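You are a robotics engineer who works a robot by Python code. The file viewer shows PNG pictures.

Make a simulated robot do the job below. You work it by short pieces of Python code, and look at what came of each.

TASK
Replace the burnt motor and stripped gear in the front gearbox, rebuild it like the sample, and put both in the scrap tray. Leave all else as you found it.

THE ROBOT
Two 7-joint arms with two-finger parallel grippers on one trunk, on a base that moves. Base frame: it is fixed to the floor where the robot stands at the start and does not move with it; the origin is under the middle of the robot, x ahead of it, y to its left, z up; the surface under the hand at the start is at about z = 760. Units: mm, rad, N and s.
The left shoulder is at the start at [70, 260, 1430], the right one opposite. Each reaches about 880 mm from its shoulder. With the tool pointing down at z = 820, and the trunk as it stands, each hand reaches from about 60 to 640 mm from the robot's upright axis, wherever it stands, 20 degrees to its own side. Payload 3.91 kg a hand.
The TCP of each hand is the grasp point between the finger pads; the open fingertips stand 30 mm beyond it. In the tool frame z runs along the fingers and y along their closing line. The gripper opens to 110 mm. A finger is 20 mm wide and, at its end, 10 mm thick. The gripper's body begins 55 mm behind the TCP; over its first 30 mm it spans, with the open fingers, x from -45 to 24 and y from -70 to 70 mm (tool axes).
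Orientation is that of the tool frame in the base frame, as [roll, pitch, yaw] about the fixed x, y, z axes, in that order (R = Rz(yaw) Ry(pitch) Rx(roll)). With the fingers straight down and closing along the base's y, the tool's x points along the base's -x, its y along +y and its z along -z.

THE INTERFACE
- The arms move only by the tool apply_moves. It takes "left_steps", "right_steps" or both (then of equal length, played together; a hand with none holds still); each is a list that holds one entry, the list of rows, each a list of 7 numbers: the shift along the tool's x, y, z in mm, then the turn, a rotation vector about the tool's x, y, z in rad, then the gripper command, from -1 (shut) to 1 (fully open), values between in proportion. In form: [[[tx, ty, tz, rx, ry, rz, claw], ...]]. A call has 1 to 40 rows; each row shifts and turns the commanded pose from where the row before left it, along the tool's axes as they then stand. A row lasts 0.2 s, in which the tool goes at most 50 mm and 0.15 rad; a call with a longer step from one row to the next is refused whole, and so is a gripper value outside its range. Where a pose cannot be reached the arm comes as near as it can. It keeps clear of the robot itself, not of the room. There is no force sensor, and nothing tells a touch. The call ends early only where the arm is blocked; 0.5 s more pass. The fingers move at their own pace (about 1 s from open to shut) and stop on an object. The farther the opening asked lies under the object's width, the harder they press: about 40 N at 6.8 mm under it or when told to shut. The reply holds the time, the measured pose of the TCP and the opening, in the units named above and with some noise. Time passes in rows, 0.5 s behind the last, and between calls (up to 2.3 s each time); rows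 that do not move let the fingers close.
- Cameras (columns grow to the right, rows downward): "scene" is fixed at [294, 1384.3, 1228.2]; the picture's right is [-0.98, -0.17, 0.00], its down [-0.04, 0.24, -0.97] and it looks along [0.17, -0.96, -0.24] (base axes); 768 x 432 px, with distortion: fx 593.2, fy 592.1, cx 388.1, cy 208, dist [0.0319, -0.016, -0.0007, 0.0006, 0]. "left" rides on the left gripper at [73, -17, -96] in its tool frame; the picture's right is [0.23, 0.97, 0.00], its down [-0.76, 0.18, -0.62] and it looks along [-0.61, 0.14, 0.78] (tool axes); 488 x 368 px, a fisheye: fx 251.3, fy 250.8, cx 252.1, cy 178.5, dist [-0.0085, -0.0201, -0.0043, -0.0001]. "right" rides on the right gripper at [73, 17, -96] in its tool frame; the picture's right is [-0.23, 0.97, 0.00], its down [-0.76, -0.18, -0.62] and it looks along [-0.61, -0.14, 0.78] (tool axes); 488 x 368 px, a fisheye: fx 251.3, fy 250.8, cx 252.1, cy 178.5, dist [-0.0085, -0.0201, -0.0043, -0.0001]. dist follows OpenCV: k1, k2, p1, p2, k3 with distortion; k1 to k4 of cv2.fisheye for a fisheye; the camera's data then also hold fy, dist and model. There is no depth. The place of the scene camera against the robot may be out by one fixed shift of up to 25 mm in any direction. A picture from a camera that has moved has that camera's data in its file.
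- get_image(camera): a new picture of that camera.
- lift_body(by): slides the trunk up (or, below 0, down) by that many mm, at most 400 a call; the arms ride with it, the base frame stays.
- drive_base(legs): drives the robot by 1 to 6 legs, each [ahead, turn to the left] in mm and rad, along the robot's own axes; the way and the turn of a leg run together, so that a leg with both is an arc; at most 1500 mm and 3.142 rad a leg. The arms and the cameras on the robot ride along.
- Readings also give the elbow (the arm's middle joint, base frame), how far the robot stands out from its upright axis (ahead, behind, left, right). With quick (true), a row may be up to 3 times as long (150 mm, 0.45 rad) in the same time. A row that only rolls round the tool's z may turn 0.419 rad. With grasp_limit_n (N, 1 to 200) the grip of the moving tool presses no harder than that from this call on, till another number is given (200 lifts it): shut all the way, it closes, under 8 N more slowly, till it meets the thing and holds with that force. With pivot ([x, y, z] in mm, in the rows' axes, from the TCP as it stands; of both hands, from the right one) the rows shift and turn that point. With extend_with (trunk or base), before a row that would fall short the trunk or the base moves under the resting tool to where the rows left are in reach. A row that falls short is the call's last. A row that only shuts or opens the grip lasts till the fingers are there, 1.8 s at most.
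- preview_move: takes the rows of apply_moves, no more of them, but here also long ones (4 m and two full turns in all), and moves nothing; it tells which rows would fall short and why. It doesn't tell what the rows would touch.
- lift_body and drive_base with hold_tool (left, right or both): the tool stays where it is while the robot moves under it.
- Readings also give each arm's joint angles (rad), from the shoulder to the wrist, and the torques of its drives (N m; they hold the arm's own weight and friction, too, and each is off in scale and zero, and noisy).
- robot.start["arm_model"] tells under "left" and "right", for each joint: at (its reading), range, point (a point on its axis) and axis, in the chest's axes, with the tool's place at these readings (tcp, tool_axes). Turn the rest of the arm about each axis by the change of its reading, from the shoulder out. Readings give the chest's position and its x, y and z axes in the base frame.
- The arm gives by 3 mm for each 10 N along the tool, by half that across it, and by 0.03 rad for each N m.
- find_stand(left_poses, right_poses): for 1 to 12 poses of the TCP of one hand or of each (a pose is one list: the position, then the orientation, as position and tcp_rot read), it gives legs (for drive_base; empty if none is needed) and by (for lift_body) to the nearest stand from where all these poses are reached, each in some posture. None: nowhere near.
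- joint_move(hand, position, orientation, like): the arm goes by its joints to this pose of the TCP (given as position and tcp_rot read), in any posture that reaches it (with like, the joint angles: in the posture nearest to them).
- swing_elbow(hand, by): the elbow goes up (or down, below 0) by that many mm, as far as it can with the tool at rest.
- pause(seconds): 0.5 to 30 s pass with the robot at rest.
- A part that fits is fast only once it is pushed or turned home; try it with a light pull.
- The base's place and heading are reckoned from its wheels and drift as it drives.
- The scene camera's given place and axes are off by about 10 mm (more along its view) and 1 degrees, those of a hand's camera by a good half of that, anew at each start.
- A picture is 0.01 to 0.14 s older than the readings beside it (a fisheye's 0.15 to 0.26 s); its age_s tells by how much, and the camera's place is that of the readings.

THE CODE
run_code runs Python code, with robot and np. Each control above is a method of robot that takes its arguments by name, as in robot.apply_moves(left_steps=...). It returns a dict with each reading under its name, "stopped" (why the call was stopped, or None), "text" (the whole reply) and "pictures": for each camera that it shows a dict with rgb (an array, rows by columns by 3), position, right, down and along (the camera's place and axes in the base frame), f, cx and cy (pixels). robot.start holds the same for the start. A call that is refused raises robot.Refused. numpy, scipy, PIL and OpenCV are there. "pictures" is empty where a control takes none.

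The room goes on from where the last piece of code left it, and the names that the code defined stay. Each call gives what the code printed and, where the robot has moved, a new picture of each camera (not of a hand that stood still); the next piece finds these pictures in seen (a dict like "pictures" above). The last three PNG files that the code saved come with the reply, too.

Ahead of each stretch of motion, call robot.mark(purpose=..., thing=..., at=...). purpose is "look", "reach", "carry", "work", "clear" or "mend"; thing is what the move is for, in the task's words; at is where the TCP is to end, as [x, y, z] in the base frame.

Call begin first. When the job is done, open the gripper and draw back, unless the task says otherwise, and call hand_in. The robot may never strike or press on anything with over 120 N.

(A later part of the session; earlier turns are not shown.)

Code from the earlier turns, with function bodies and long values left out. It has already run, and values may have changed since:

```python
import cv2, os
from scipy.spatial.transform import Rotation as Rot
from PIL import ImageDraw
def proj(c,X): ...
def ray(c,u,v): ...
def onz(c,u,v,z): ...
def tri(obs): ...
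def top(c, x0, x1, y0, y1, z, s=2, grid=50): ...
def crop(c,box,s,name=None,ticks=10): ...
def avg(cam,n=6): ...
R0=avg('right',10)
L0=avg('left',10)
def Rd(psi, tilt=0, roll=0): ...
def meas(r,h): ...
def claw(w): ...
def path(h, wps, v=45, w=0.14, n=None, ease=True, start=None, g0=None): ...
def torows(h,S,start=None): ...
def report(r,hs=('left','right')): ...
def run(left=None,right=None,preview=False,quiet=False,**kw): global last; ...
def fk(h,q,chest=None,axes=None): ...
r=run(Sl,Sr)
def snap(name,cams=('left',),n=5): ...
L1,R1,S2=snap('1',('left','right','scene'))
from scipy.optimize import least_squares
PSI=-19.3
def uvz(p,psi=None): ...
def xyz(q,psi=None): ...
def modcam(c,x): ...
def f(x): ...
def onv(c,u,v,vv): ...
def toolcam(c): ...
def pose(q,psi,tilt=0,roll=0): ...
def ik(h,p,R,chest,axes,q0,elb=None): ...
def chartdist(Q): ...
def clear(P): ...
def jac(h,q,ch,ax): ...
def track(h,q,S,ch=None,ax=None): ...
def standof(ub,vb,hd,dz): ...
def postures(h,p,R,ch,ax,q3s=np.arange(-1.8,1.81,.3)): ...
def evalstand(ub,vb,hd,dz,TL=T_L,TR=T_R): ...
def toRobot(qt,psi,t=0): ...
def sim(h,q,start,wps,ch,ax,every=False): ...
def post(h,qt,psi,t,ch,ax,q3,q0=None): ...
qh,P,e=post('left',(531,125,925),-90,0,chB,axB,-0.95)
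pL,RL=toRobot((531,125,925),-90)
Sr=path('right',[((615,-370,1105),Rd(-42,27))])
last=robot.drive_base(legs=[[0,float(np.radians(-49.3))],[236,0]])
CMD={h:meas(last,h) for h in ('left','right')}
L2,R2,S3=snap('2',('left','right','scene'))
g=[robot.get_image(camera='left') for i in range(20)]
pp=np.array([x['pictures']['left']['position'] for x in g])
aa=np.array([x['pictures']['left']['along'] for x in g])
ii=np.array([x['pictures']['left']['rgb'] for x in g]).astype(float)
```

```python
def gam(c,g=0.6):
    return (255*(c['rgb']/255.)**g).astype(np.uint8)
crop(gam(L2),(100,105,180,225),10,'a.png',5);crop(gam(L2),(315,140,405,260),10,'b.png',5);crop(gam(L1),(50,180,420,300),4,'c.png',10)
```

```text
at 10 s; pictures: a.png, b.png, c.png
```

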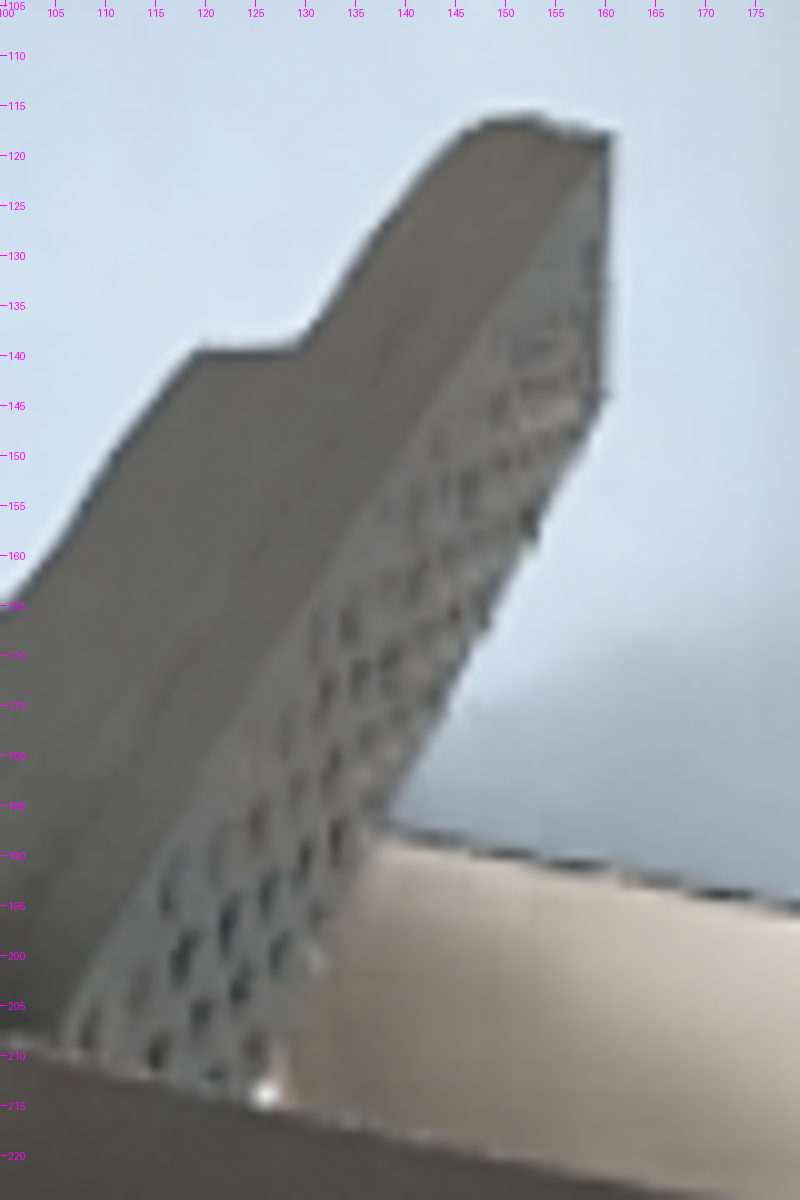

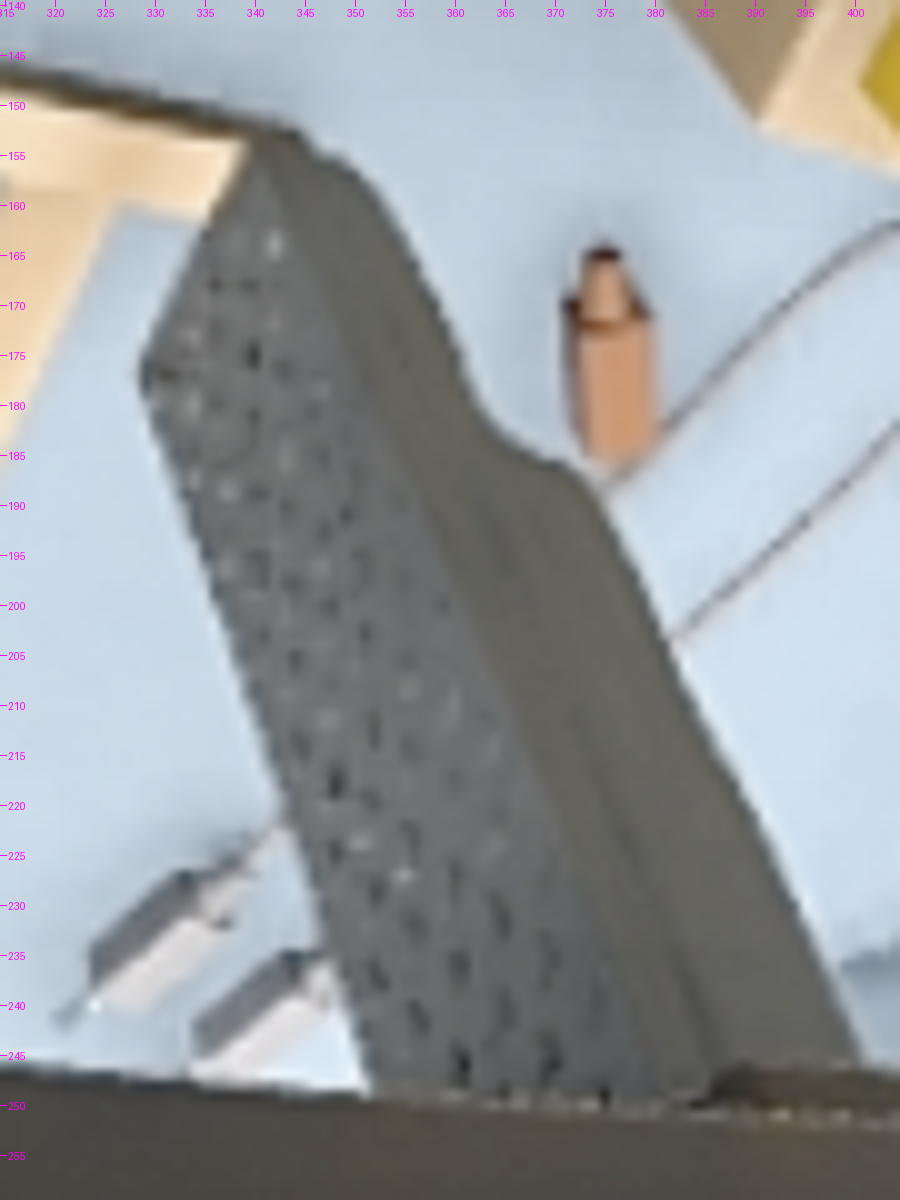

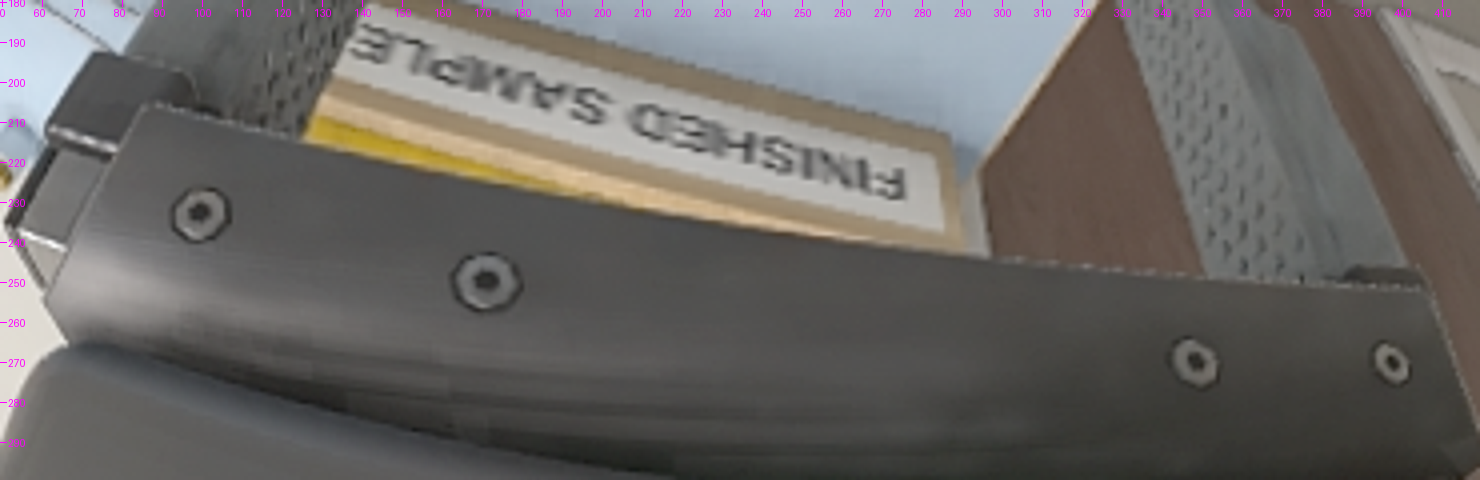

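```python
def ortho(r,d,a):
    M=np.array([r,d,a],float).T;U,_,Vt=np.linalg.svd(M);return U@Vt
NOM={'left':(np.array([73,-17,-96.]),ortho([.2272,.9738,0],[-.7616,.1777,-.6228],[-.6065,.1414,.7824])),
     'right':(np.array([73,17,-96.]),ortho([-.2272,.9738,0],[-.7616,-.1777,-.6228],[-.6065,-.1414,.7824]))}
HE={'left':np.zeros(6),'right':np.zeros(6)}
INTR={k:L0[k] for k in ('f','fy','cx','cy','dist','model')}
def mount(h,he=None):
    he=HE[h] if he is None else he
    return NOM[h][0]+he[:3],cv2.Rodrigues(np.array(he[3:6])*1e-3)[0]@NOM[h][1]
def mkcam(p,Rm,h='left',he=None,rgb=None):
    t,M=mount(h,he);A=Rm@M
    return dict(INTR,position=p+Rm@t,right=A[:,0],down=A[:,1],along=A[:,2],rgb=rgb)
def tcam(h='left',he=None,rgb=None): return mkcam(np.zeros(3),np.eye(3),h,he,rgb)
Rz=Rot.from_euler('z',-PSI,degrees=True)   # base -> table axes
def toolest(c,rr=None):
    # mean of the tool reading and the tool place implied by the camera's reading, in table axes
    h=c.get('hand','left');p1,R1_=c['meas']
    A=ortho(c['right'],c['down'],c['along']);R2_=Rot.from_matrix(A@NOM[h][1].T);R=Rot.concatenate([R1_,R2_,R2_]).mean()
    p2=c['position']-R.apply(NOM[h][0])
    return Rz.apply((p1+p2)/2),(Rz*R).as_matrix()
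L0['meas']=meas(robot.start,'left');L0['hand']='left';L1['meas']=meas(r,'left')
V={}  # views: name -> dict(c, p, R, grp, obs)
def addview(n,c,obs,grp=0,sp=0.6):
    p,R=toolest(c);V[n]=dict(c=c,p=p,R=R,grp=grp,obs=obs,sp=sp,d=np.zeros(6))
addview('L0',L0,dict(sFL=(148.3,105.7),w=(58.7,125.3),o=(37.7,113.7),g=(19,103),h1=(170.5,44),h2=(210.5,64.3),h3=(250.3,86.2),h4=(287.2,108.5),Hnb=(39.3,158.3)),1)
addview('L1',L1,dict(red=(56.7,92.8),nR=(31.8,84),nL=(209,128.2),sFL=(230.8,81.6),sFR=(62.6,45),w=(147.8,105),o=(119.5,97.8),g=(92.4,91.2),h1=(246.8,24.2),h2=(284.3,38),h3=(319.5,53.5),h4=(351.3,69.3),Hnf=(103.5,127),Hnb=(103,159.5),Hff=(31,107),Hfb=(33,137.7)),1)
addview('L2',L2,dict(red=(218.8,196),nR=(214,226.2),sFR=(198,185),sBR=(240.5,192),w=(240.6,79),o=(233.4,115.7),g=(226.6,151),Hnf=(302.7,146.5),Hff=(269.7,232.8),Hfb=(304.7,236.3)))
FING=[((10,-55,30),(160.7,117.6)),((-10,-55,30),(159.9,144.6)),((10,55,30),(339.3,153.3)),((-10,55,30),(328.2,176.7))]
FEDGE=[((-10,-55),(138,186)),((-10,-55),(126.5,212)),((10,-55),(105.5,208)),((10,-55),(130,165)),((-10,55),(351.5,248.5)),((-10,55),(343,221)),((10,55),(381,249)),((10,55),(365,210))]
SYM=[((99.3,232.6),(397.3,269.9)),((170.8,249.4),(348.2,269.9)),((85,205.5),(407,251.5))]
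PT={};GOFF=np.zeros(3);FW=np.array([0,0.])
def vpose(v,d=None,goff=None):
    d=v['d'] if d is None else d;goff=GOFF if goff is None else goff
    p=v['p']+d[:3];R=cv2.Rodrigues(d[3:]*1e-3)[0]@v['R']
    if v['grp']:
        G=cv2.Rodrigues(np.array([0,0,goff[2]*1e-3]))[0];c0=np.array([530,100,0.]);p=G@(p-c0)+c0+np.r_[goff[:2],0];R=G@R
    return p,R
def vcam(n):
    v=V[n];return mkcam(*vpose(v),v['c'].get('hand','left'),rgb=v['c']['rgb'])
def fingres(he,fw):
    c=tcam('left',he);out=[]
    for (x,y,z),q in FING: out+=list((proj(c,[np.sign(x)*(10+fw[0]),np.sign(y)*(55+fw[1]),z])-q)/0.7)
    for (x,y),q in FEDGE:
        o,w=ray(c,*q);n=np.cross(w,[0,0,1]);n/=np.linalg.norm(n);out.append(n@(np.array([np.sign(x)*(10+fw[0]),np.sign(y)*(55+fw[1]),0])-o)/0.5)
    for a,b in SYM:
        def hit(q):
            o,w=ray(c,*q);return o+w*(24-o[0])/w[0]
        A,B=hit(a),hit(b);out+=[(A[1]+B[1])/0.4,(A[2]-B[2])/0.3]
    return out+[fw[0]/0.7,fw[1]/0.3]
def BA(extra=None,verbose=True):
    global GOFF,FW
    names=[n for n in V if V[n]['c'].get('hand','left')=='left'];pn=sorted({k for n in names for k in V[n]['obs']})
    for k in pn:
        if k not in PT:
            ob=[(vcam(n),*V[n]['obs'][k][:2]) for n in names if k in V[n]['obs']]
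            PT[k]=tri(ob)[0] if len(ob)>1 else onz(*ob[0],790)
    x0=np.r_[HE['left'],GOFF,FW,np.concatenate([V[n]['d'] for n in names]),np.concatenate([PT[k] for k in pn])]
    nv=len(names);P0=x0[11+6*nv:].copy()
    idx=[[pn.index(k) for k in V[n]['obs']] for n in names];uv=[np.array([q[:2] for q in V[n]['obs'].values()]) for n in names]
    sg=[np.array([[q[2] if len(q)>2 else 0.4] for q in V[n]['obs'].values()]) for n in names]
    cache={}
    def f(x):
        he=x[:6];go=x[6:9];X=x[11+6*nv:].reshape(-1,3);key=x[:11].tobytes()
        if key not in cache: cache[key]=fingres(he,x[9:11])
        out=[he[:3]/3.5,he[3:]/8,go/[15,15,25],cache[key],(X.ravel()-P0)/200]
        for i,n in enumerate(names):
            d=x[11+6*i:17+6*i];c=mkcam(*vpose(V[n],d,go),'left',he)
            out+=[d[:3]/V[n]['sp'],d[3:]/1.5,((proj(c,X[idx[i]])-uv[i])/sg[i]).ravel()]
        if extra: out.append(extra(dict(zip(pn,X))))
        return np.concatenate(out)
    s=least_squares(f,x0,loss='soft_l1',f_scale=2,max_nfev=30)
    x=s.x;HE['left']=x[:6];GOFF=x[6:9];FW=x[9:11]
    for i,n in enumerate(names): V[n]['d']=x[11+6*i:17+6*i]
    for k,X in zip(pn,x[11+6*nv:].reshape(-1,3)): PT[k]=X
    C=np.sqrt(np.diag(np.linalg.inv(s.jac.T@s.jac)))
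    if verbose:
        print('HE',x[:6],'+-',C[:6],'goff',GOFF,'fw',FW,'cost',s.cost,len(s.fun)-len(x))
        print('fing',np.array(fingres(x[:6],FW)))
        for n in names[-6:]:
            c=vcam(n);print(n,V[n]['d'],{k:np.round(proj(c,PT[k])-q[:2],1).tolist() for k,q in V[n]['obs'].items() if np.abs(proj(c,PT[k])-q[:2]).max()>0.7})
        for k,sd in zip(pn,C[11+6*nv:].reshape(-1,3)): print(k,PT[k],sd)
def ext(X): return np.array([(X['sFL'][2]-X['sFR'][2])/.2,(X['sBR'][2]-X['sFR'][2])/.2,(X['nL'][2]-X['nR'][2])/.3,(X['w'][2]-X['o'][2])/.3,(X['g'][2]-X['o'][2])/.3])
BA(ext)
```

```text
HE [ 3.32  1.5   0.39  3.06 -5.52  6.11] +- [0.74 0.38 1.22 1.6  3.71 2.55] goff [0.09 8.03 0.61] fw [-0.59 -0.61] cost 59.14127095076196 97
fing [-0.28  0.2  -0.29  0.76 -0.04 -0.1  -0.53 -0.36 -0.25 -1.18 -1.08 -0.91  0.02  0.06 -0.47  0.12 -0.5   0.03 -0.41  0.29 -0.12 -0.69 -0.84 -2.04]
L0 [ 0.48 -0.37  0.58 -0.9   0.29  0.97] {}
L1 [-0.59  0.57 -0.56  0.42 -0.67 -0.59] {'nR': [-0.7, -3.0], 'w': [0.5, -0.9], 'Hnf': [1.2, 0.3]}
L2 [ 1.76 -1.29 -0.18 -0.02 -0.52 -0.64] {'nR': [2.1, -0.4]}
Hfb [ 690.6  -114.29  750.08] [ 6.06 10.21  8.59]
Hff [ 623.46 -109.6   754.17] [3.59 8.54 7.22]
Hnb [677.41  62.93 764.28] [5.69 4.08 6.08]
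Hnf [611.52  69.63 770.51] [2.7  3.07 5.21]
g [523.66  89.14 841.57] [1.49 2.22 2.94]
h1 [431.61 216.22 780.28] [2.21 1.53 4.1 ]
h2 [432.13 258.07 778.48] [2.38 1.61 4.29]
h3 [432.53 300.62 776.33] [2.6  1.99 4.63]
h4 [432.33 342.96 776.74] [2.84 2.64 5.  ]
nL [532.01 215.45 837.52] [5.15 1.44 9.03]
nR [529.02 -15.9  836.33] [ 2.81 10.31  8.98]
o [523.16 122.48 841.66] [1.47 1.86 2.94]
red [524.52  52.83 859.3 ] [1.51 2.91 2.98]
sBR [553.4   -5.5  783.21] [1.71 3.64 3.83]
sFL [497.63 221.92 783.2 ] [2.12 1.4  3.82]
sFR [498.25  -6.53 783.2 ] [1.64 3.55 3.83]
w [522.5  153.2  841.78] [1.48 1.58 2.94]
at 10 s; pictures: none, as the robot has not moved
```

```python
CMD['left']=(CMD['left'][0],Rot.from_matrix(Rz.inv().as_matrix()@toolest(L2)[1]))
def W(q,psi=-90,w=None,tilt=0,v=None,roll=0):
    t=(xyz(q),Rd(PSI+psi,tilt,roll),None if w is None else claw(w))
    return t if v is None else t+(v,)
def mark(purpose,thing,q): robot.mark(purpose=purpose,thing=thing,at=[round(float(x),1) for x in xyz(q)])
ERR=[]
def rep(h='left'):
    p,R=meas(last,h);e=uvz(p)-uvz(CMD[h][0]);er=np.degrees(Rz.apply((R*CMD[h][1].inv()).as_rotvec()))
    P,Rt=fk(h,last[h+'_joint angles'],CH,CA);ef=uvz(P[-1])-uvz(CMD[h][0]);erf=np.degrees(Rz.apply((Rot.from_matrix(Rt)*CMD[h][1].inv()).as_rotvec()))
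    print(h[0],'cmd',uvz(CMD[h][0]),'err',e,'fkerr',ef,'rot',erf,'w',last[h+'_grip_width'],'q',np.round(last[h+'_joint angles'],2).tolist(),'tq',last[h+'_joint torques'],'t',last['time'])
    ERR.append((h,uvz(CMD[h][0]),e,ef,er,last['chest position'],last['chest axes']))
CH=np.array(last['chest position']);CA=np.array(last['chest axes'])
def go(*wps,h='left',v=45,w=0.14,n=None,ease=True,hold=0,**kw):
    S=path(h,wps,v=v,w=w,n=n,ease=ease);S=S+[S[-1]]*hold
    o=track(h,last[h+'_joint angles'],S,CH,CA);cl=min(clear(P) for _,P,_ in o);em=max(e for _,_,e in o)
    if cl<12 or em>3: print('WARN clearance',cl,'err',em,np.round(o[-1][0],2));raise RuntimeError('check')
    pv=robot.preview_move(**{h+'_steps':[torows(h,S)]})
    if 'every row is in reach' not in pv['text']: print(pv['text']);raise RuntimeError('preview')
    r=run(**{h:S},quiet=True,**kw);rep(h)
    if 'out of reach' in r['text'] or r['stopped']: print(r['text']);raise RuntimeError('short')
    return r
mark('reach','red output wheel',(525,53,905))
go(W((525,53,905),-90,56),v=30)
L3,S4=snap('3',('left','scene'))
crop(L3,(110,0,370,250),5,'a.png',10);crop(S4,(340,120,480,280),7,'b.png')
```

```text
l cmd [525.  53. 905.] err [ 4.17 -2.88 -0.7 ] fkerr [ 3.38 -2.69 -0.93] rot [ 0.18 -0.03 -0.1 ] w 55.9 q [0.32, 0.91, -1.23, 2.22, -1.36, -0.97, 1.57] tq [6.17, 4.33, 4.55, 6.53, 0.12, -0.04, 0.07] t 12.5
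at 13 s; pictures: scene, left, a.png, b.png
```

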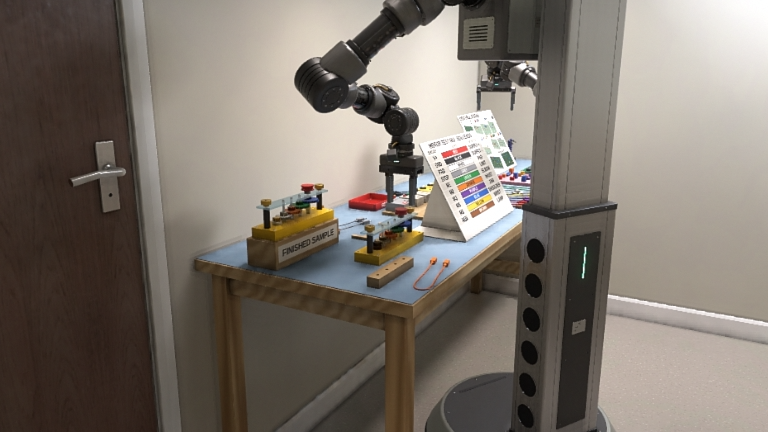

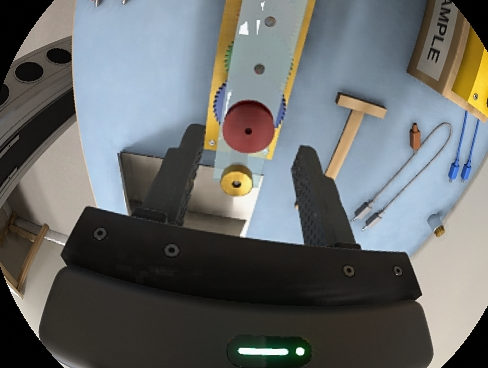

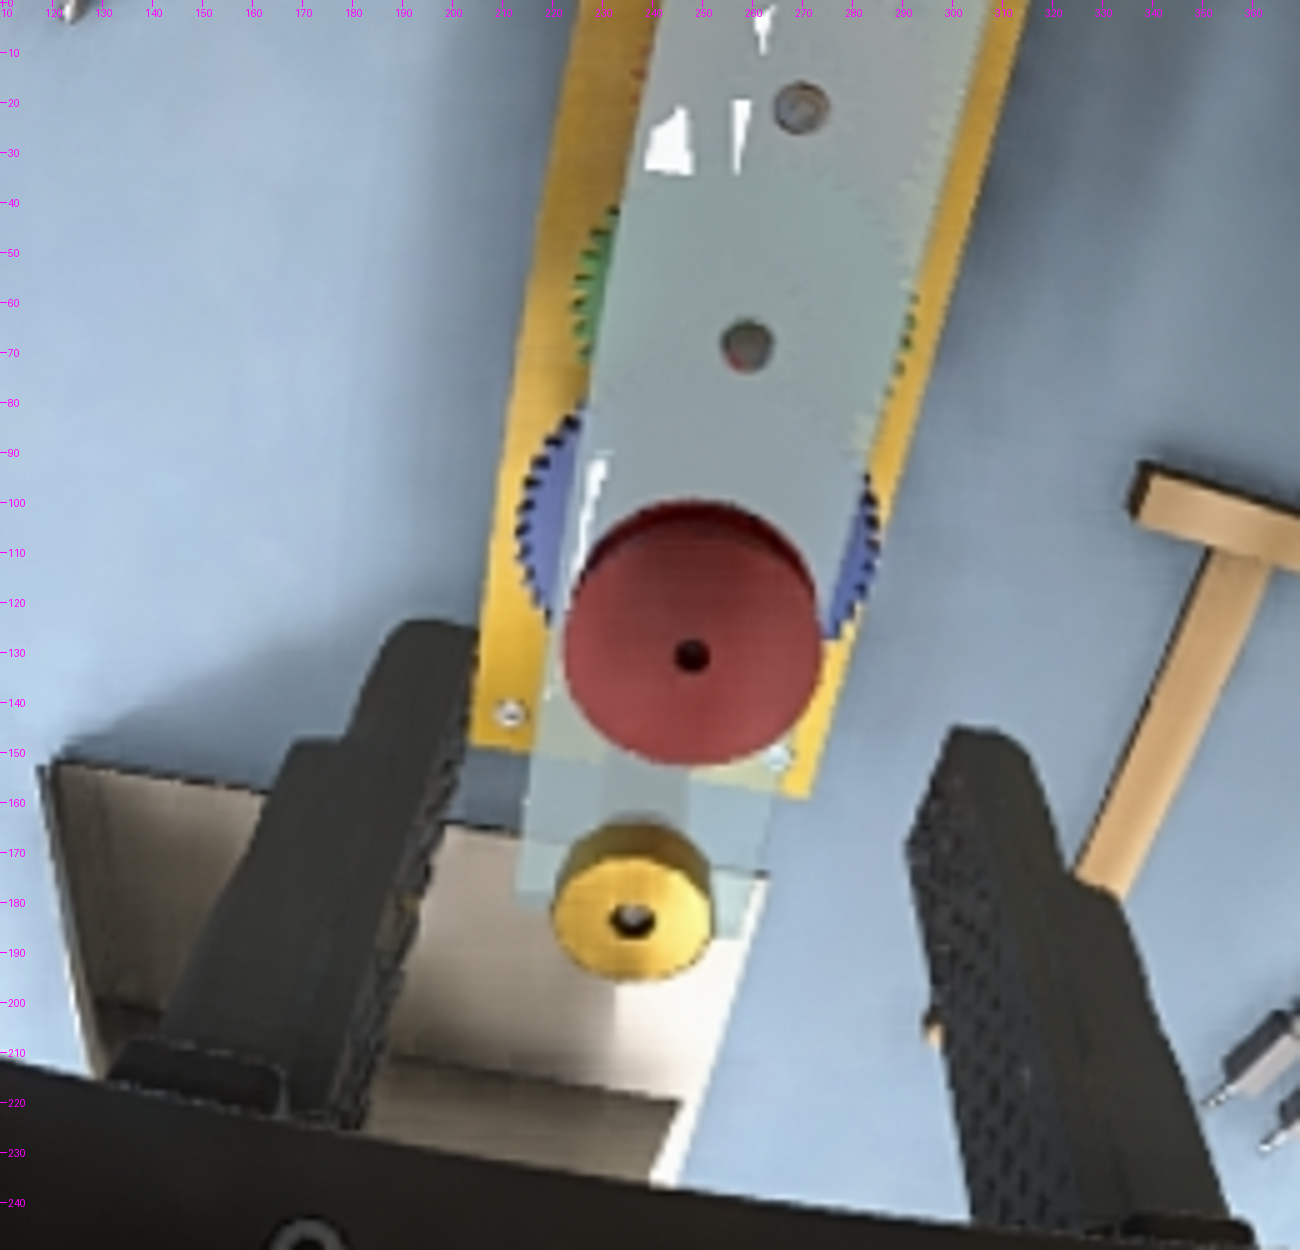

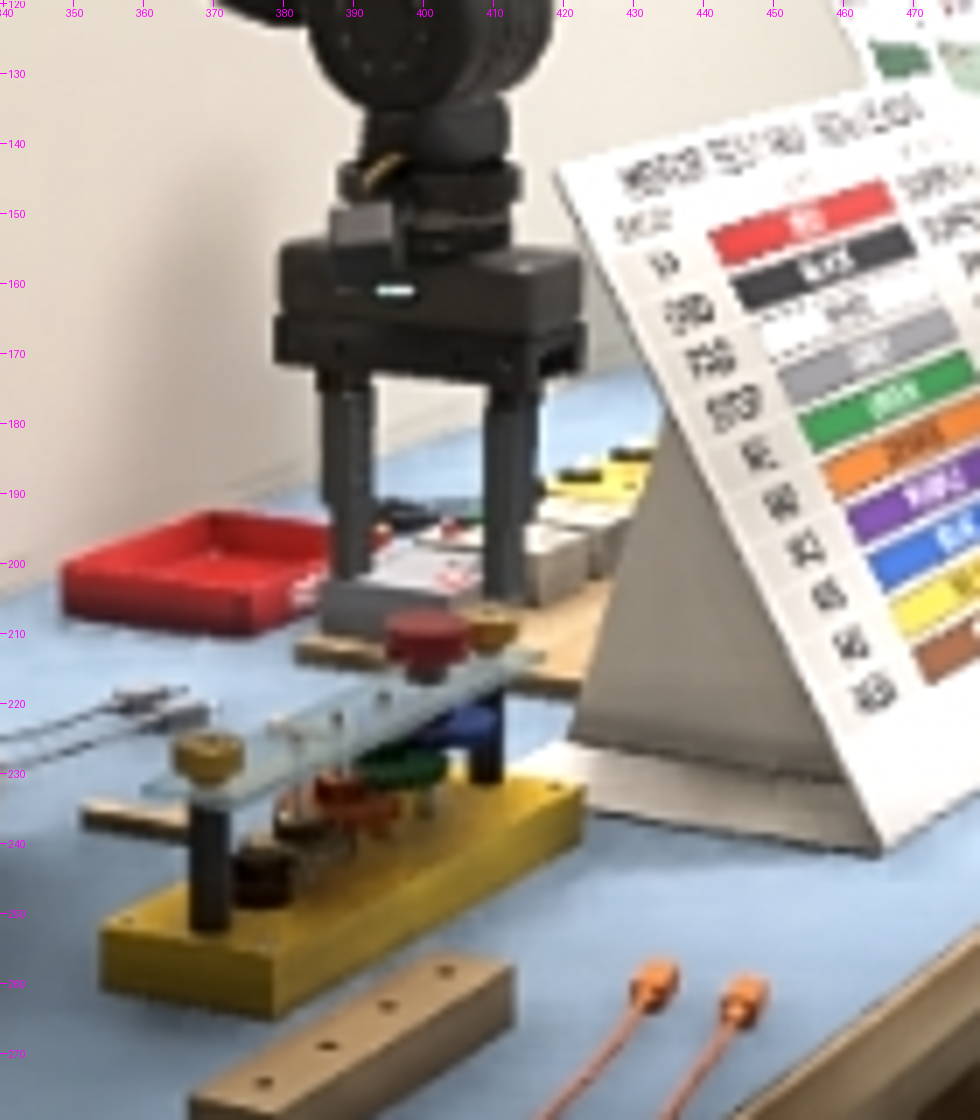

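```python
addview('L3',L3,dict(red=(247.6,130.4),nR=(235.6,183.3),sFR=(211.2,141.8),sBR=(265,150.8),o=(269.5,21.3),g=(258.3,69.5),Hnf=(339.5,94.3),cf=(263,174.8)))
V['L2']['obs']['cf']=(242.2,207);
def ext(X):
    a=X['sFL']-X['sFR'];a/=np.linalg.norm(a);n=np.array([a[1],-a[0],0])
    return np.array([(X['sFL'][2]-X['sFR'][2])/.2,(X['sBR'][2]-X['sFR'][2])/.2,(X['nL'][2]-X['nR'][2])/.3,(X['w'][2]-X['o'][2])/.3,(X['g'][2]-X['o'][2])/.3,(X['sBR']-X['sFR'])@a/.3]+[(X[k]-X['o'])@n/.3 for k in ('w','g','red','nR','nL')]+[(X['h1'][2]-X[k][2])/.2 for k in ('h2','h3','h4')])
PT['nR']=np.array([525,0,850.]);PT['nL']=np.array([525,215,850.])
BA(ext)
print(vpose(V['L2'])[0],vpose(V['L3'])[0],V['L2']['p'],V['L3']['p'])
im=crop(L1,(10,55,90,120),14,'a.png',5)
```

```text
HE [ 4.07  1.12 -1.68  2.94 -2.37  4.99] +- [0.53 0.34 0.87 1.5  2.96 2.5 ] goff [-2.31 12.46 26.19] fw [-0.47  0.02] cost 20.07874114392467 124
fing [ 0.25  0.3   0.12  0.83 -0.39  0.07 -0.83 -0.22  0.01 -0.98 -0.9  -0.65 -0.05 -0.08 -0.48  0.01 -0.58 -0.14 -0.63  0.2  -0.06 -0.96 -0.67  0.05]
L0 [ 0.21 -0.13 -0.06 -0.23 -0.15  0.22] {}
L1 [-0.21  0.15  0.24  0.17  0.12 -0.1 ] {'Hff': [-0.7, 0.1]}
L2 [ 1.89  0.02 -0.32  0.52 -0.59  0.36] {}
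L3 [-1.86 -0.04  0.13 -0.13  0.54  0.07] {}
Hfb [681.35 -93.38 765.25] [3.7  5.36 4.82]
Hff [621.15 -97.65 762.43] [2.51 4.91 4.34]
Hnb [672.18  72.11 768.04] [4.38 2.64 4.42]
Hnf [614.49  69.76 765.17] [1.7  1.34 2.95]
cf [564.96 -50.78 761.82] [1.64 4.22 5.02]
g [523.92  89.03 838.37] [1.11 0.99 1.82]
h1 [425.59 217.09 778.83] [1.5  0.97 2.86]
h2 [424.65 259.41 778.83] [1.57 1.13 2.86]
h3 [423.52 301.74 778.82] [1.65 1.42 2.87]
h4 [422.27 344.1  778.82] [1.75 1.8  2.87]
nL [520.27 218.96 850.15] [1.23 0.92 1.94]
nR [526.39   1.29 850.19] [1.15 1.9  1.94]
o [523.01 122.78 838.25] [1.11 0.8  1.82]
red [524.94  53.05 858.18] [1.12 1.37 1.89]
sBR [554.32  -5.04 781.82] [1.28 1.84 2.4 ]
sFL [492.21 224.66 781.82] [1.31 0.9  2.38]
sFR [498.63  -6.58 781.82] [1.19 1.83 2.39]
w [522.09 154.38 838.21] [1.13 0.74 1.83]
[535.32 130.46 924.86] [527.61  49.72 903.96] [533.43 130.44 925.18] [529.47  49.76 903.83]
at 13 s; pictures: a.png
```

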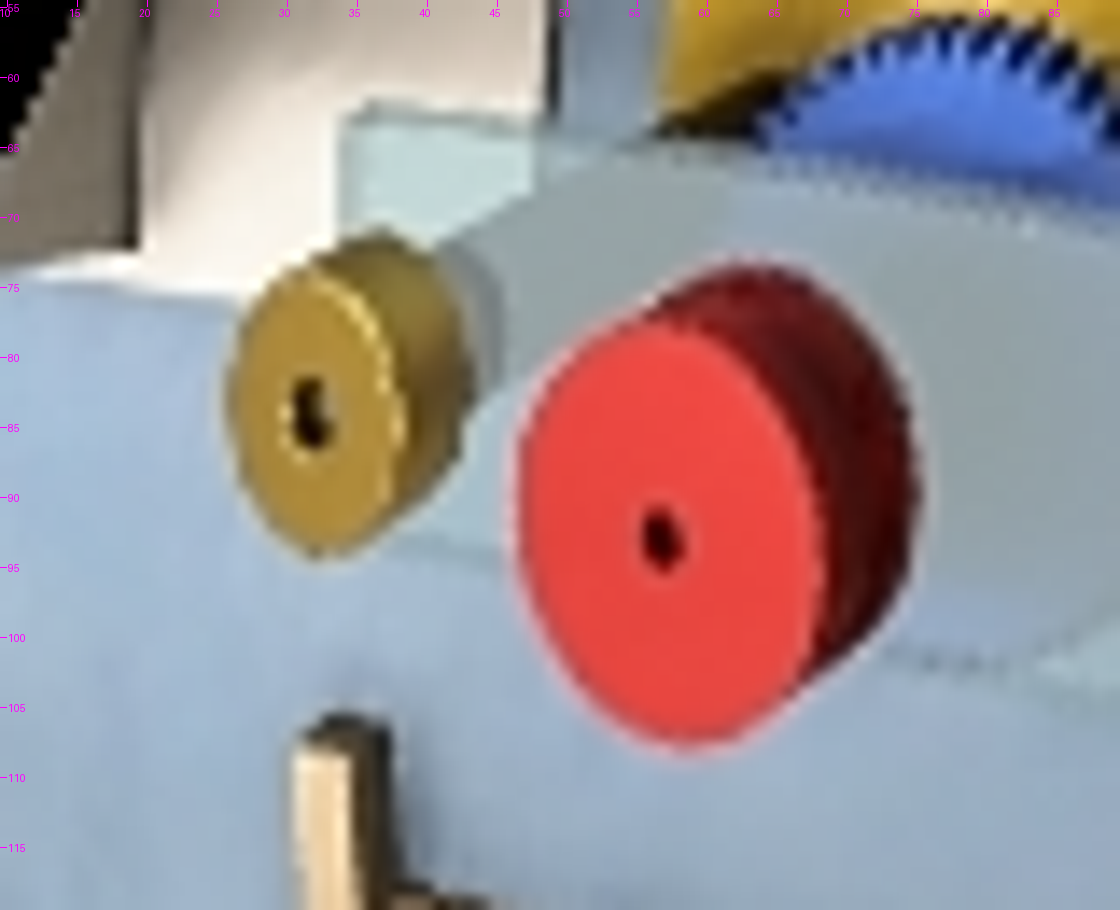

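```python
dps=1.6;G=Rot.from_euler('z',-dps,degrees=True);Gm=G.as_matrix()
for n,v in V.items():
    p,R=vpose(v,np.zeros(6));v['p']=Gm@p;v['R']=Gm@R;v['d']=np.r_[Gm@v['d'][:3],Gm@v['d'][3:]]
GOFF=np.zeros(3)
for k in PT: PT[k]=Gm@PT[k]
PSI+=dps;Rz=Rot.from_euler('z',-PSI,degrees=True)
def chartdist(Q):
    a=np.array([381,755.]);b=np.array([535,1028.]);d=b-a
    t=np.clip(((Q[:,[0,2]]-a)@d)/(d@d),0,1);e=Q[:,[0,2]]-(a+t[:,None]*d)
    dv=np.maximum(0,np.maximum(Q[:,1]+70,-521-Q[:,1]))
    return np.sqrt((e**2).sum(1)+dv**2)
def toolest(c,rr=None):
    h=c.get('hand','left');p1,R1_=c['meas']
    A=ortho(c['right'],c['down'],c['along']);R2_=Rot.from_matrix(A@NOM[h][1].T)
    P,Rt=fk(h,c['q'],CH,CA);R=Rot.concatenate([R1_,R2_,Rot.from_matrix(Rt)]).mean()
    p2=c['position']-R.apply(NOM[h][0])
    return Rz.apply(.2*p1+.2*p2+.6*P[-1]),(Rz*R).as_matrix()
for n in ('L2','L3'): V[n]['p'],V[n]['R']=toolest(V[n]['c'])
BA(ext)
def patch(c,X,r=6,s=4):
    a=np.arange(-r*s,r*s+1)/s;U,Vv=np.meshgrid(a,a,indexing='ij')
    uv=proj(c,np.stack([X[0]-U,X[1]-Vv,np.full_like(U,X[2])],-1)).astype(np.float32)
    return cv2.remap(c['rgb'],uv[...,0],uv[...,1],cv2.INTER_CUBIC),uv
def circ(c,X,r,col=(0,255,0),n=48):
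    a=np.linspace(0,2*np.pi,n+1);return proj(c,np.stack([X[0]+r*np.cos(a),X[1]+r*np.sin(a),np.full_like(a,X[2])],-1))
def show(c,box,s,name,curves=(),pts=(),ticks=10,g=1):
    im=crop(gam(c,g),box,s,None,ticks);d=ImageDraw.Draw(im)
    T=lambda q:((q[0]-box[0]+.5)*s,(q[1]-box[1]+.5)*s)
    for cv_ in curves:
        for q in cv_: x,y=T(q);d.ellipse([x-1,y-1,x+1,y+1],fill=(0,255,0))
    for k,X in (pts.items() if isinstance(pts,dict) else []):
        x,y=T(proj(c,X));d.line([x-5,y,x+5,y],fill=(0,255,255));d.line([x,y-5,x,y+5],fill=(0,255,255));d.text((x+6,y+4),k,fill=(0,255,255))
    im.save(name)
c=vcam('L3');X=PT['red'];N=PT['nR']
show(c,(195,85,295,205),9,'a.png',[circ(c,X,16),circ(c,X-[0,0,12],16),circ(c,N,12),circ(c,N-[0,0,10],12)],PT)
c=vcam('L1');show(c,(15,55,95,120),14,'b.png',[circ(c,X,16),circ(c,X-[0,0,12],16),circ(c,N,12),circ(c,N-[0,0,10],12)],PT)
c=vcam('L0');N=PT['nL'];show(c,(70,85,170,175),11,'c.png',[circ(c,N,12),circ(c,N-[0,0,10],12)],PT)
print(vpose(V['L3']))
```

```text
HE [ 4.1   1.17 -1.68  3.11 -2.52  5.41] +- [0.53 0.33 0.87 1.49 2.95 2.46] goff [0.15 0.57 0.19] fw [-0.47  0.02] cost 14.179559430940506 124
fing [ 0.26  0.33  0.15  0.86 -0.35  0.03 -0.78 -0.25  0.04 -0.95 -0.88 -0.64 -0.03 -0.05 -0.46  0.03 -0.55 -0.11 -0.55  0.22 -0.07 -0.91 -0.67  0.06]
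L0 [ 0.19 -0.1  -0.09 -0.19 -0.12  0.22] {}
L1 [-0.19  0.1   0.29  0.13  0.11 -0.17] {'Hff': [-0.7, 0.1]}
L2 [ 0.95 -0.03 -0.26  0.4  -0.45  0.22] {}
L3 [-0.95  0.02  0.06 -0.05  0.41  0.16] {}
Hfb [ 679.1  -112.61  764.8 ] [3.45 5.46 4.82]
Hff [ 618.68 -115.19  761.95] [2.24 4.96 4.34]
Hnb [674.55  53.45 767.63] [4.24 2.75 4.42]
Hnf [616.81  52.62 764.56] [1.43 1.37 2.96]
cf [563.8  -67.2  760.76] [1.3  4.29 5.06]
g [526.54  74.59 838.05] [0.68 0.99 1.82]
h1 [431.69 205.61 778.41] [1.21 0.98 2.86]
h2 [431.94 248.01 778.41] [1.29 1.13 2.86]
h3 [432.   290.42 778.4 ] [1.39 1.43 2.86]
h4 [431.95 332.87 778.41] [1.5  1.8  2.87]
nL [526.57 204.82 849.81] [0.85 0.92 1.94]
nR [526.53 -13.45 849.85] [0.73 1.91 1.94]
o [526.59 108.42 837.94] [0.67 0.81 1.82]
red [526.53  38.5  857.9 ] [0.69 1.37 1.89]
sBR [554.34 -20.58 781.35] [0.9  1.86 2.4 ]
sFL [498.64 211.3  781.35] [0.97 0.9  2.39]
sFR [498.5  -20.54 781.35] [0.81 1.83 2.39]
w [526.56 140.08 837.89] [0.71 0.74 1.83]
(array([529.05,  35.32, 904.05]), array([[ 0.03,  1.  , -0.  ],
       [ 1.  , -0.03,  0.  ],
       [ 0.  , -0.  , -1.  ]]))
at 13 s; pictures: a.png, b.png, c.png
```

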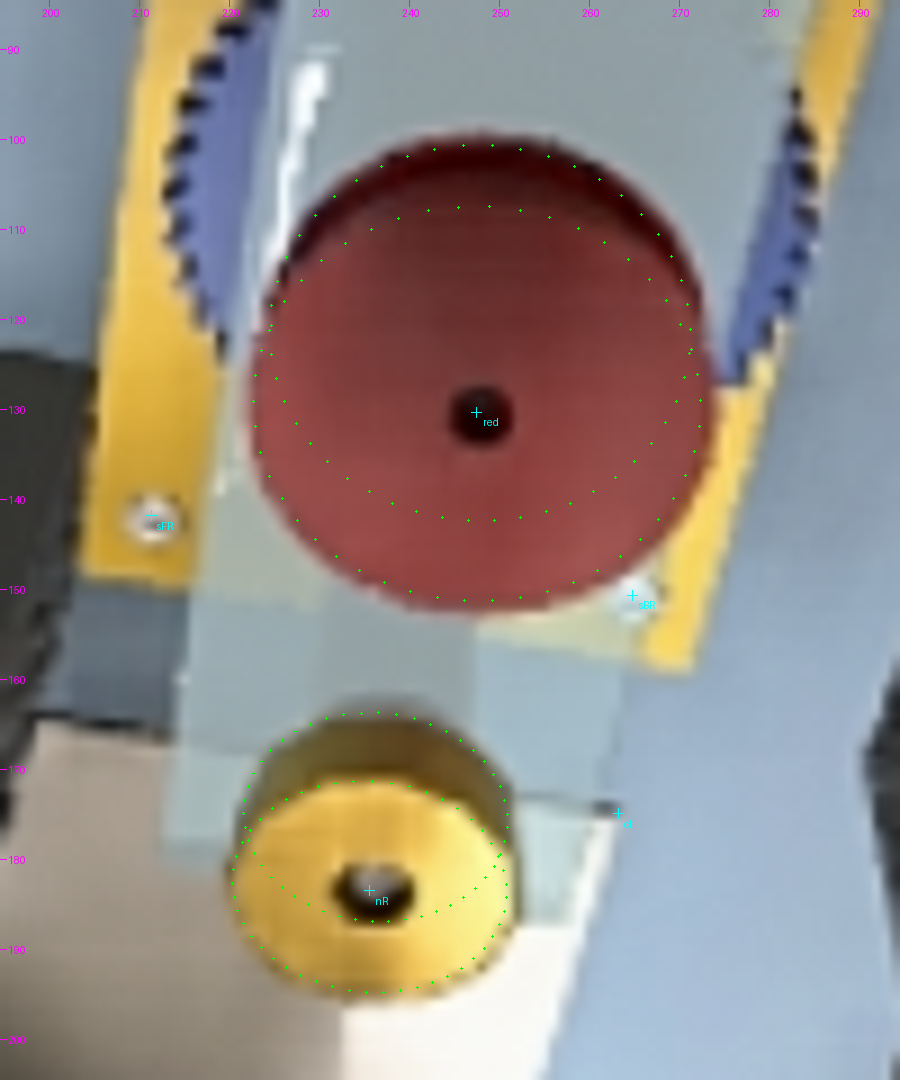

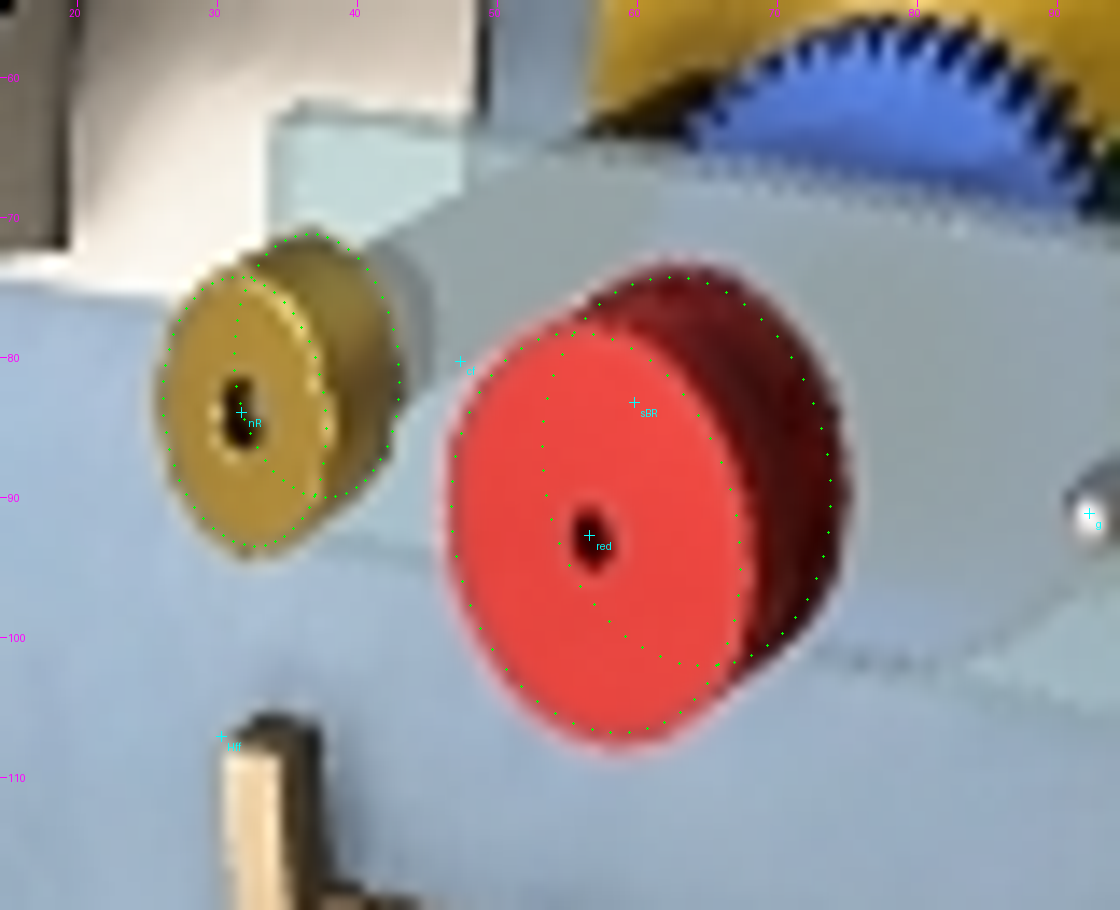

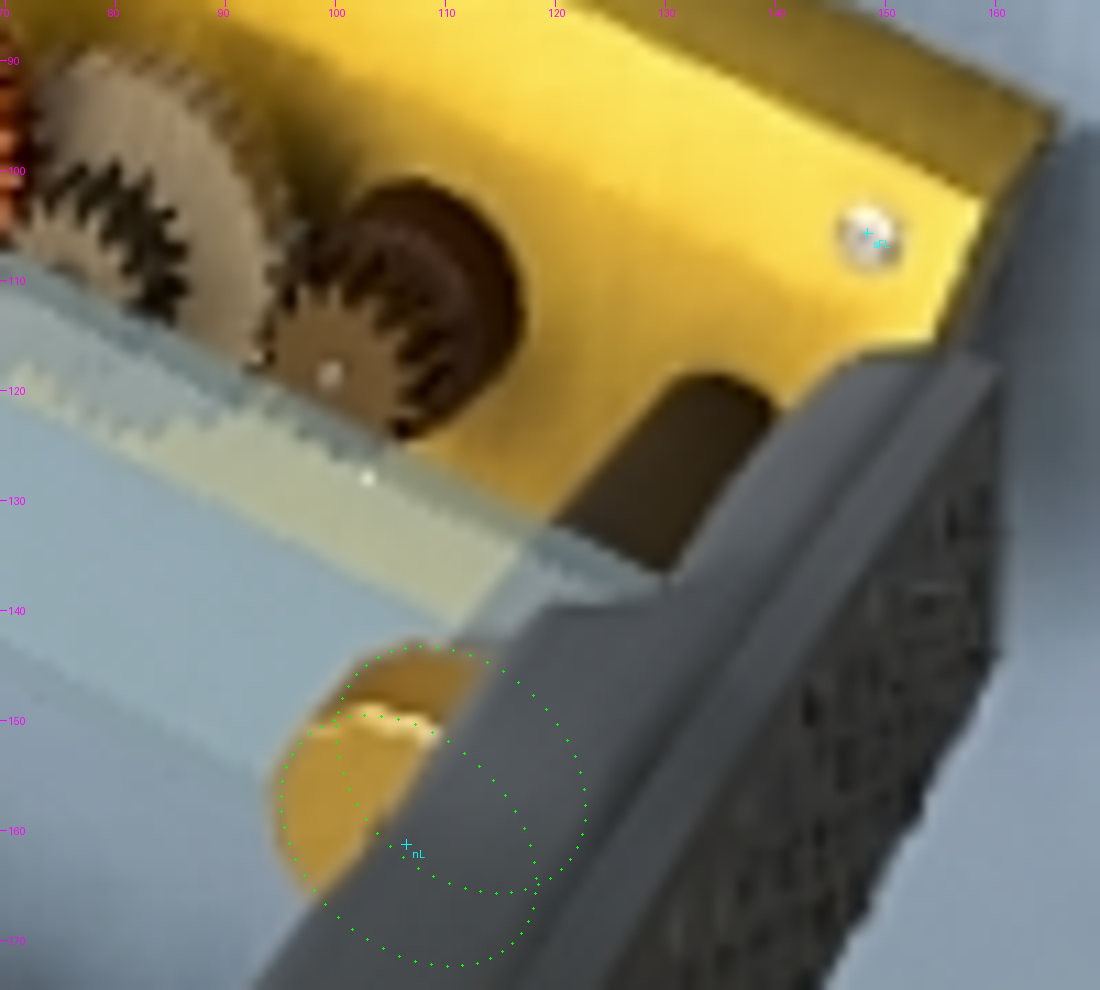

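```python
def rebase(n,h='left',rot=False):
    p,R=vpose(V[n]);print('rebase by',p-uvz(CMD[h][0]),np.degrees((Rot.from_matrix(R)*(Rz*CMD[h][1]).inv()).as_rotvec()))
    CMD[h]=(xyz(p),Rz.inv()*Rot.from_matrix(R) if rot else CMD[h][1])
rebase('L3')
mark('reach','red output wheel',(526.5,38.5,876.5))
go(W((526.5,38.5,892),-90,48),W((526.5,38.5,876.5),-90,44),v=14)
L4,S5=snap('4',('left','scene'))
crop(L4,(150,40,350,250),5,'a.png',10);crop(S5,(370,180,430,235),16,'b.png',5)
```

```text
rebase by [ 2.78 -3.01 -0.95] [ 0.22  0.07 -0.04]
l cmd [526.5  38.5 876.5] err [-0.7   3.24 -1.6 ] fkerr [-0.95  3.36 -0.81] rot [ 0.08 -0.1  -0.02] w 44.1 q [0.24, 0.93, -1.23, 2.12, -1.1, -0.99, 1.33] tq [6.12, 5.07, 4.42, 6.64, -0.01, 0.04, 0.13] t 14.1
at 14 s; pictures: scene, left, a.png, b.png
```

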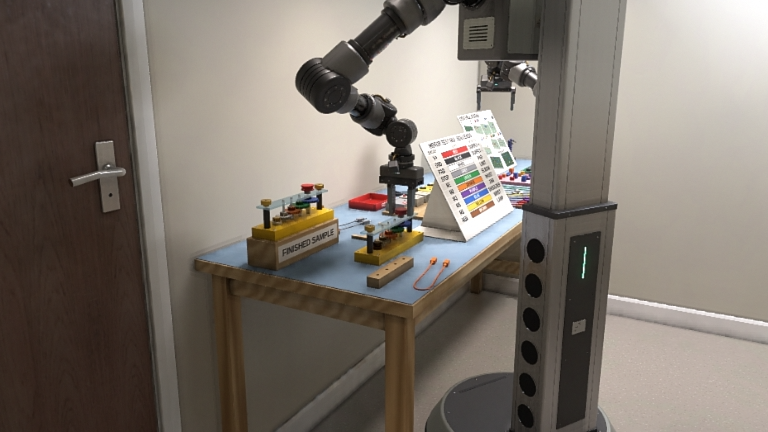

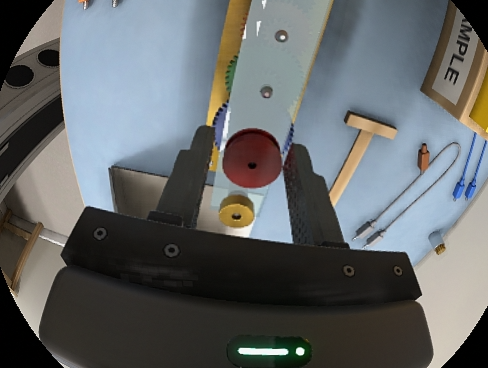

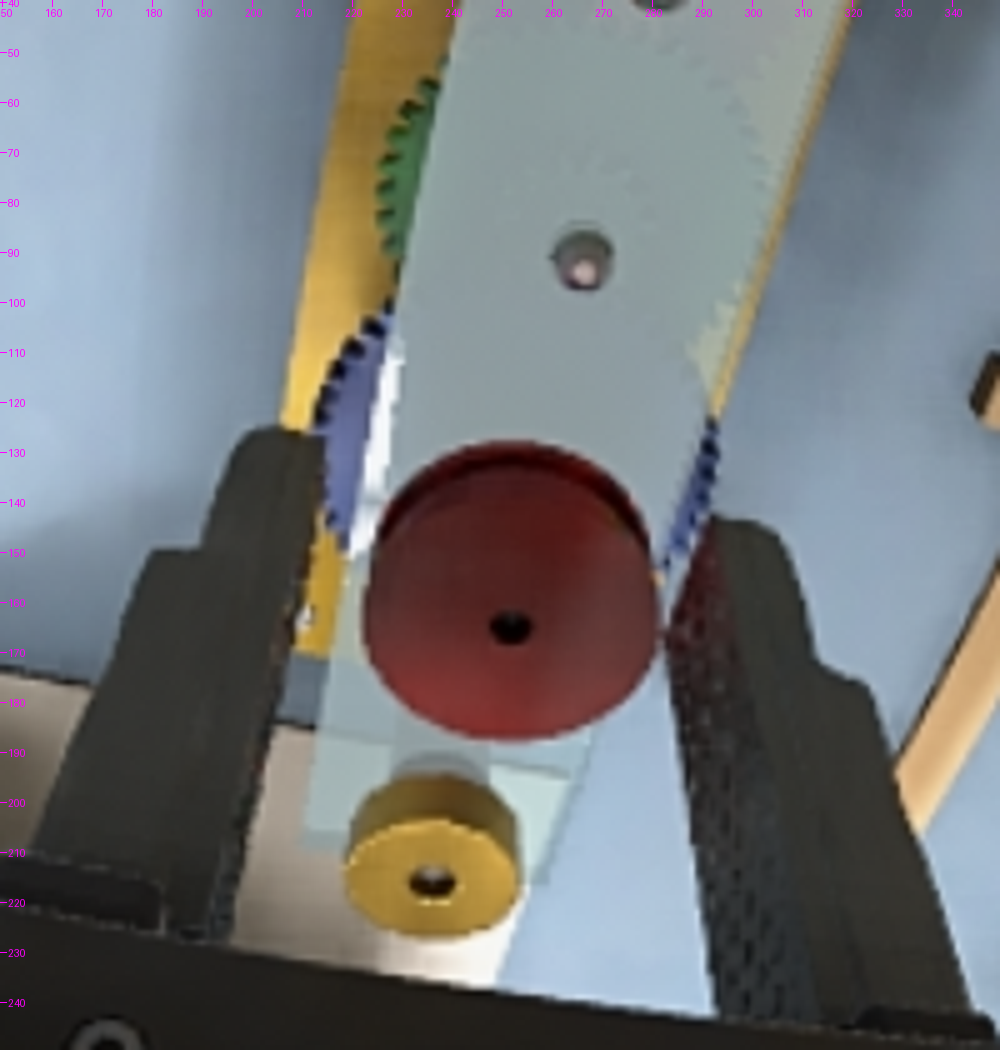

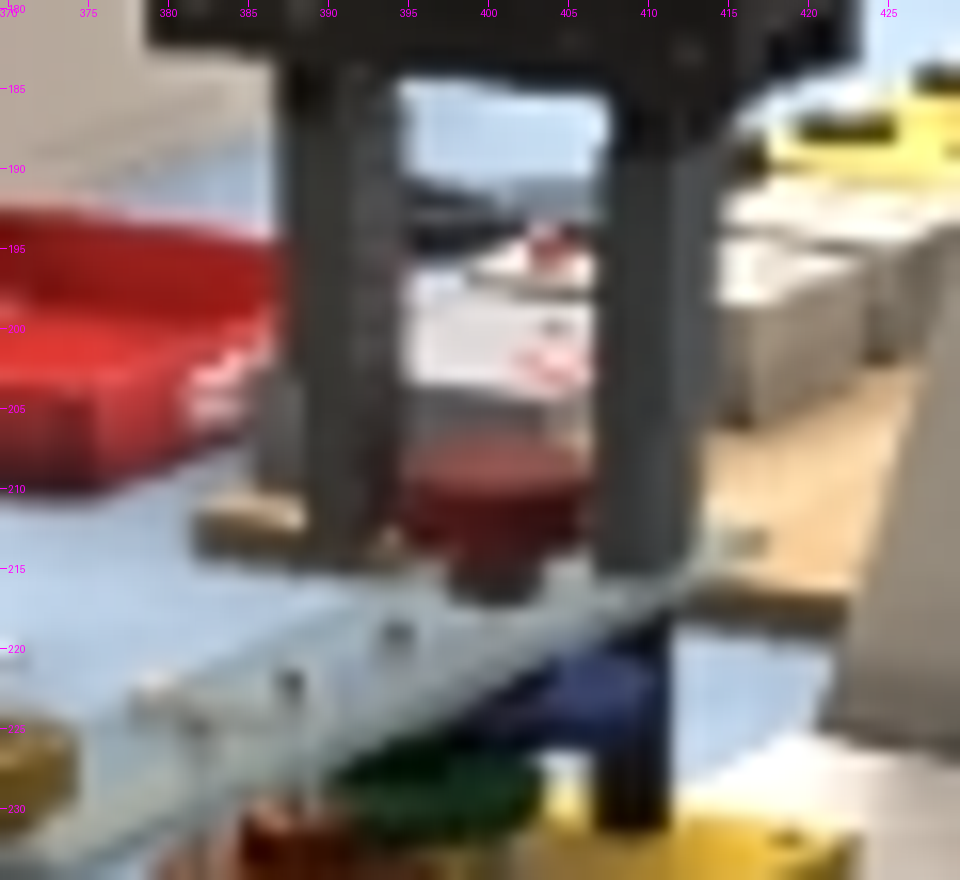

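```python
L4b=avg('left',6)
print(L4['position'],L4b['position'],L4['age_s'],L4b['age_s'])
def shift(a,b,box):
    A=cv2.cvtColor(a['rgb'][box[1]:box[3],box[0]:box[2]],cv2.COLOR_RGB2GRAY).astype(np.float32);B=cv2.cvtColor(b['rgb'][box[1]:box[3],box[0]:box[2]],cv2.COLOR_RGB2GRAY).astype(np.float32)
    M=np.eye(2,3,dtype=np.float32);cc,M=cv2.findTransformECC(A,B,M,cv2.MOTION_TRANSLATION,(3,100,1e-5),None,3);return M[:,2],cc
print(shift(L4,L4b,(218,120,282,230)),shift(L4,L4b,(335,100,440,200)))
t=tcam()
print('wheel in tool',onz(t,251.3,164.8,876.5-1-857.9))
addview('L4',L4,dict(red=(251.3,164.8),nR=(235.7,215.8),g=(266,93.6)))
crop(L4b,(200,0,480,260),4.5,'a.png',10)
```

```text
[520.1 -46.9 971.5] [520.1 -46.9 971.5] 0.16 0.16
(array([0., 0.], dtype=float32), 0.99999023310504) (array([-0.,  0.], dtype=float32), 0.9999567479858256)
wheel in tool [-3.26  1.57 17.6 ]
at 14 s; pictures: a.png
```

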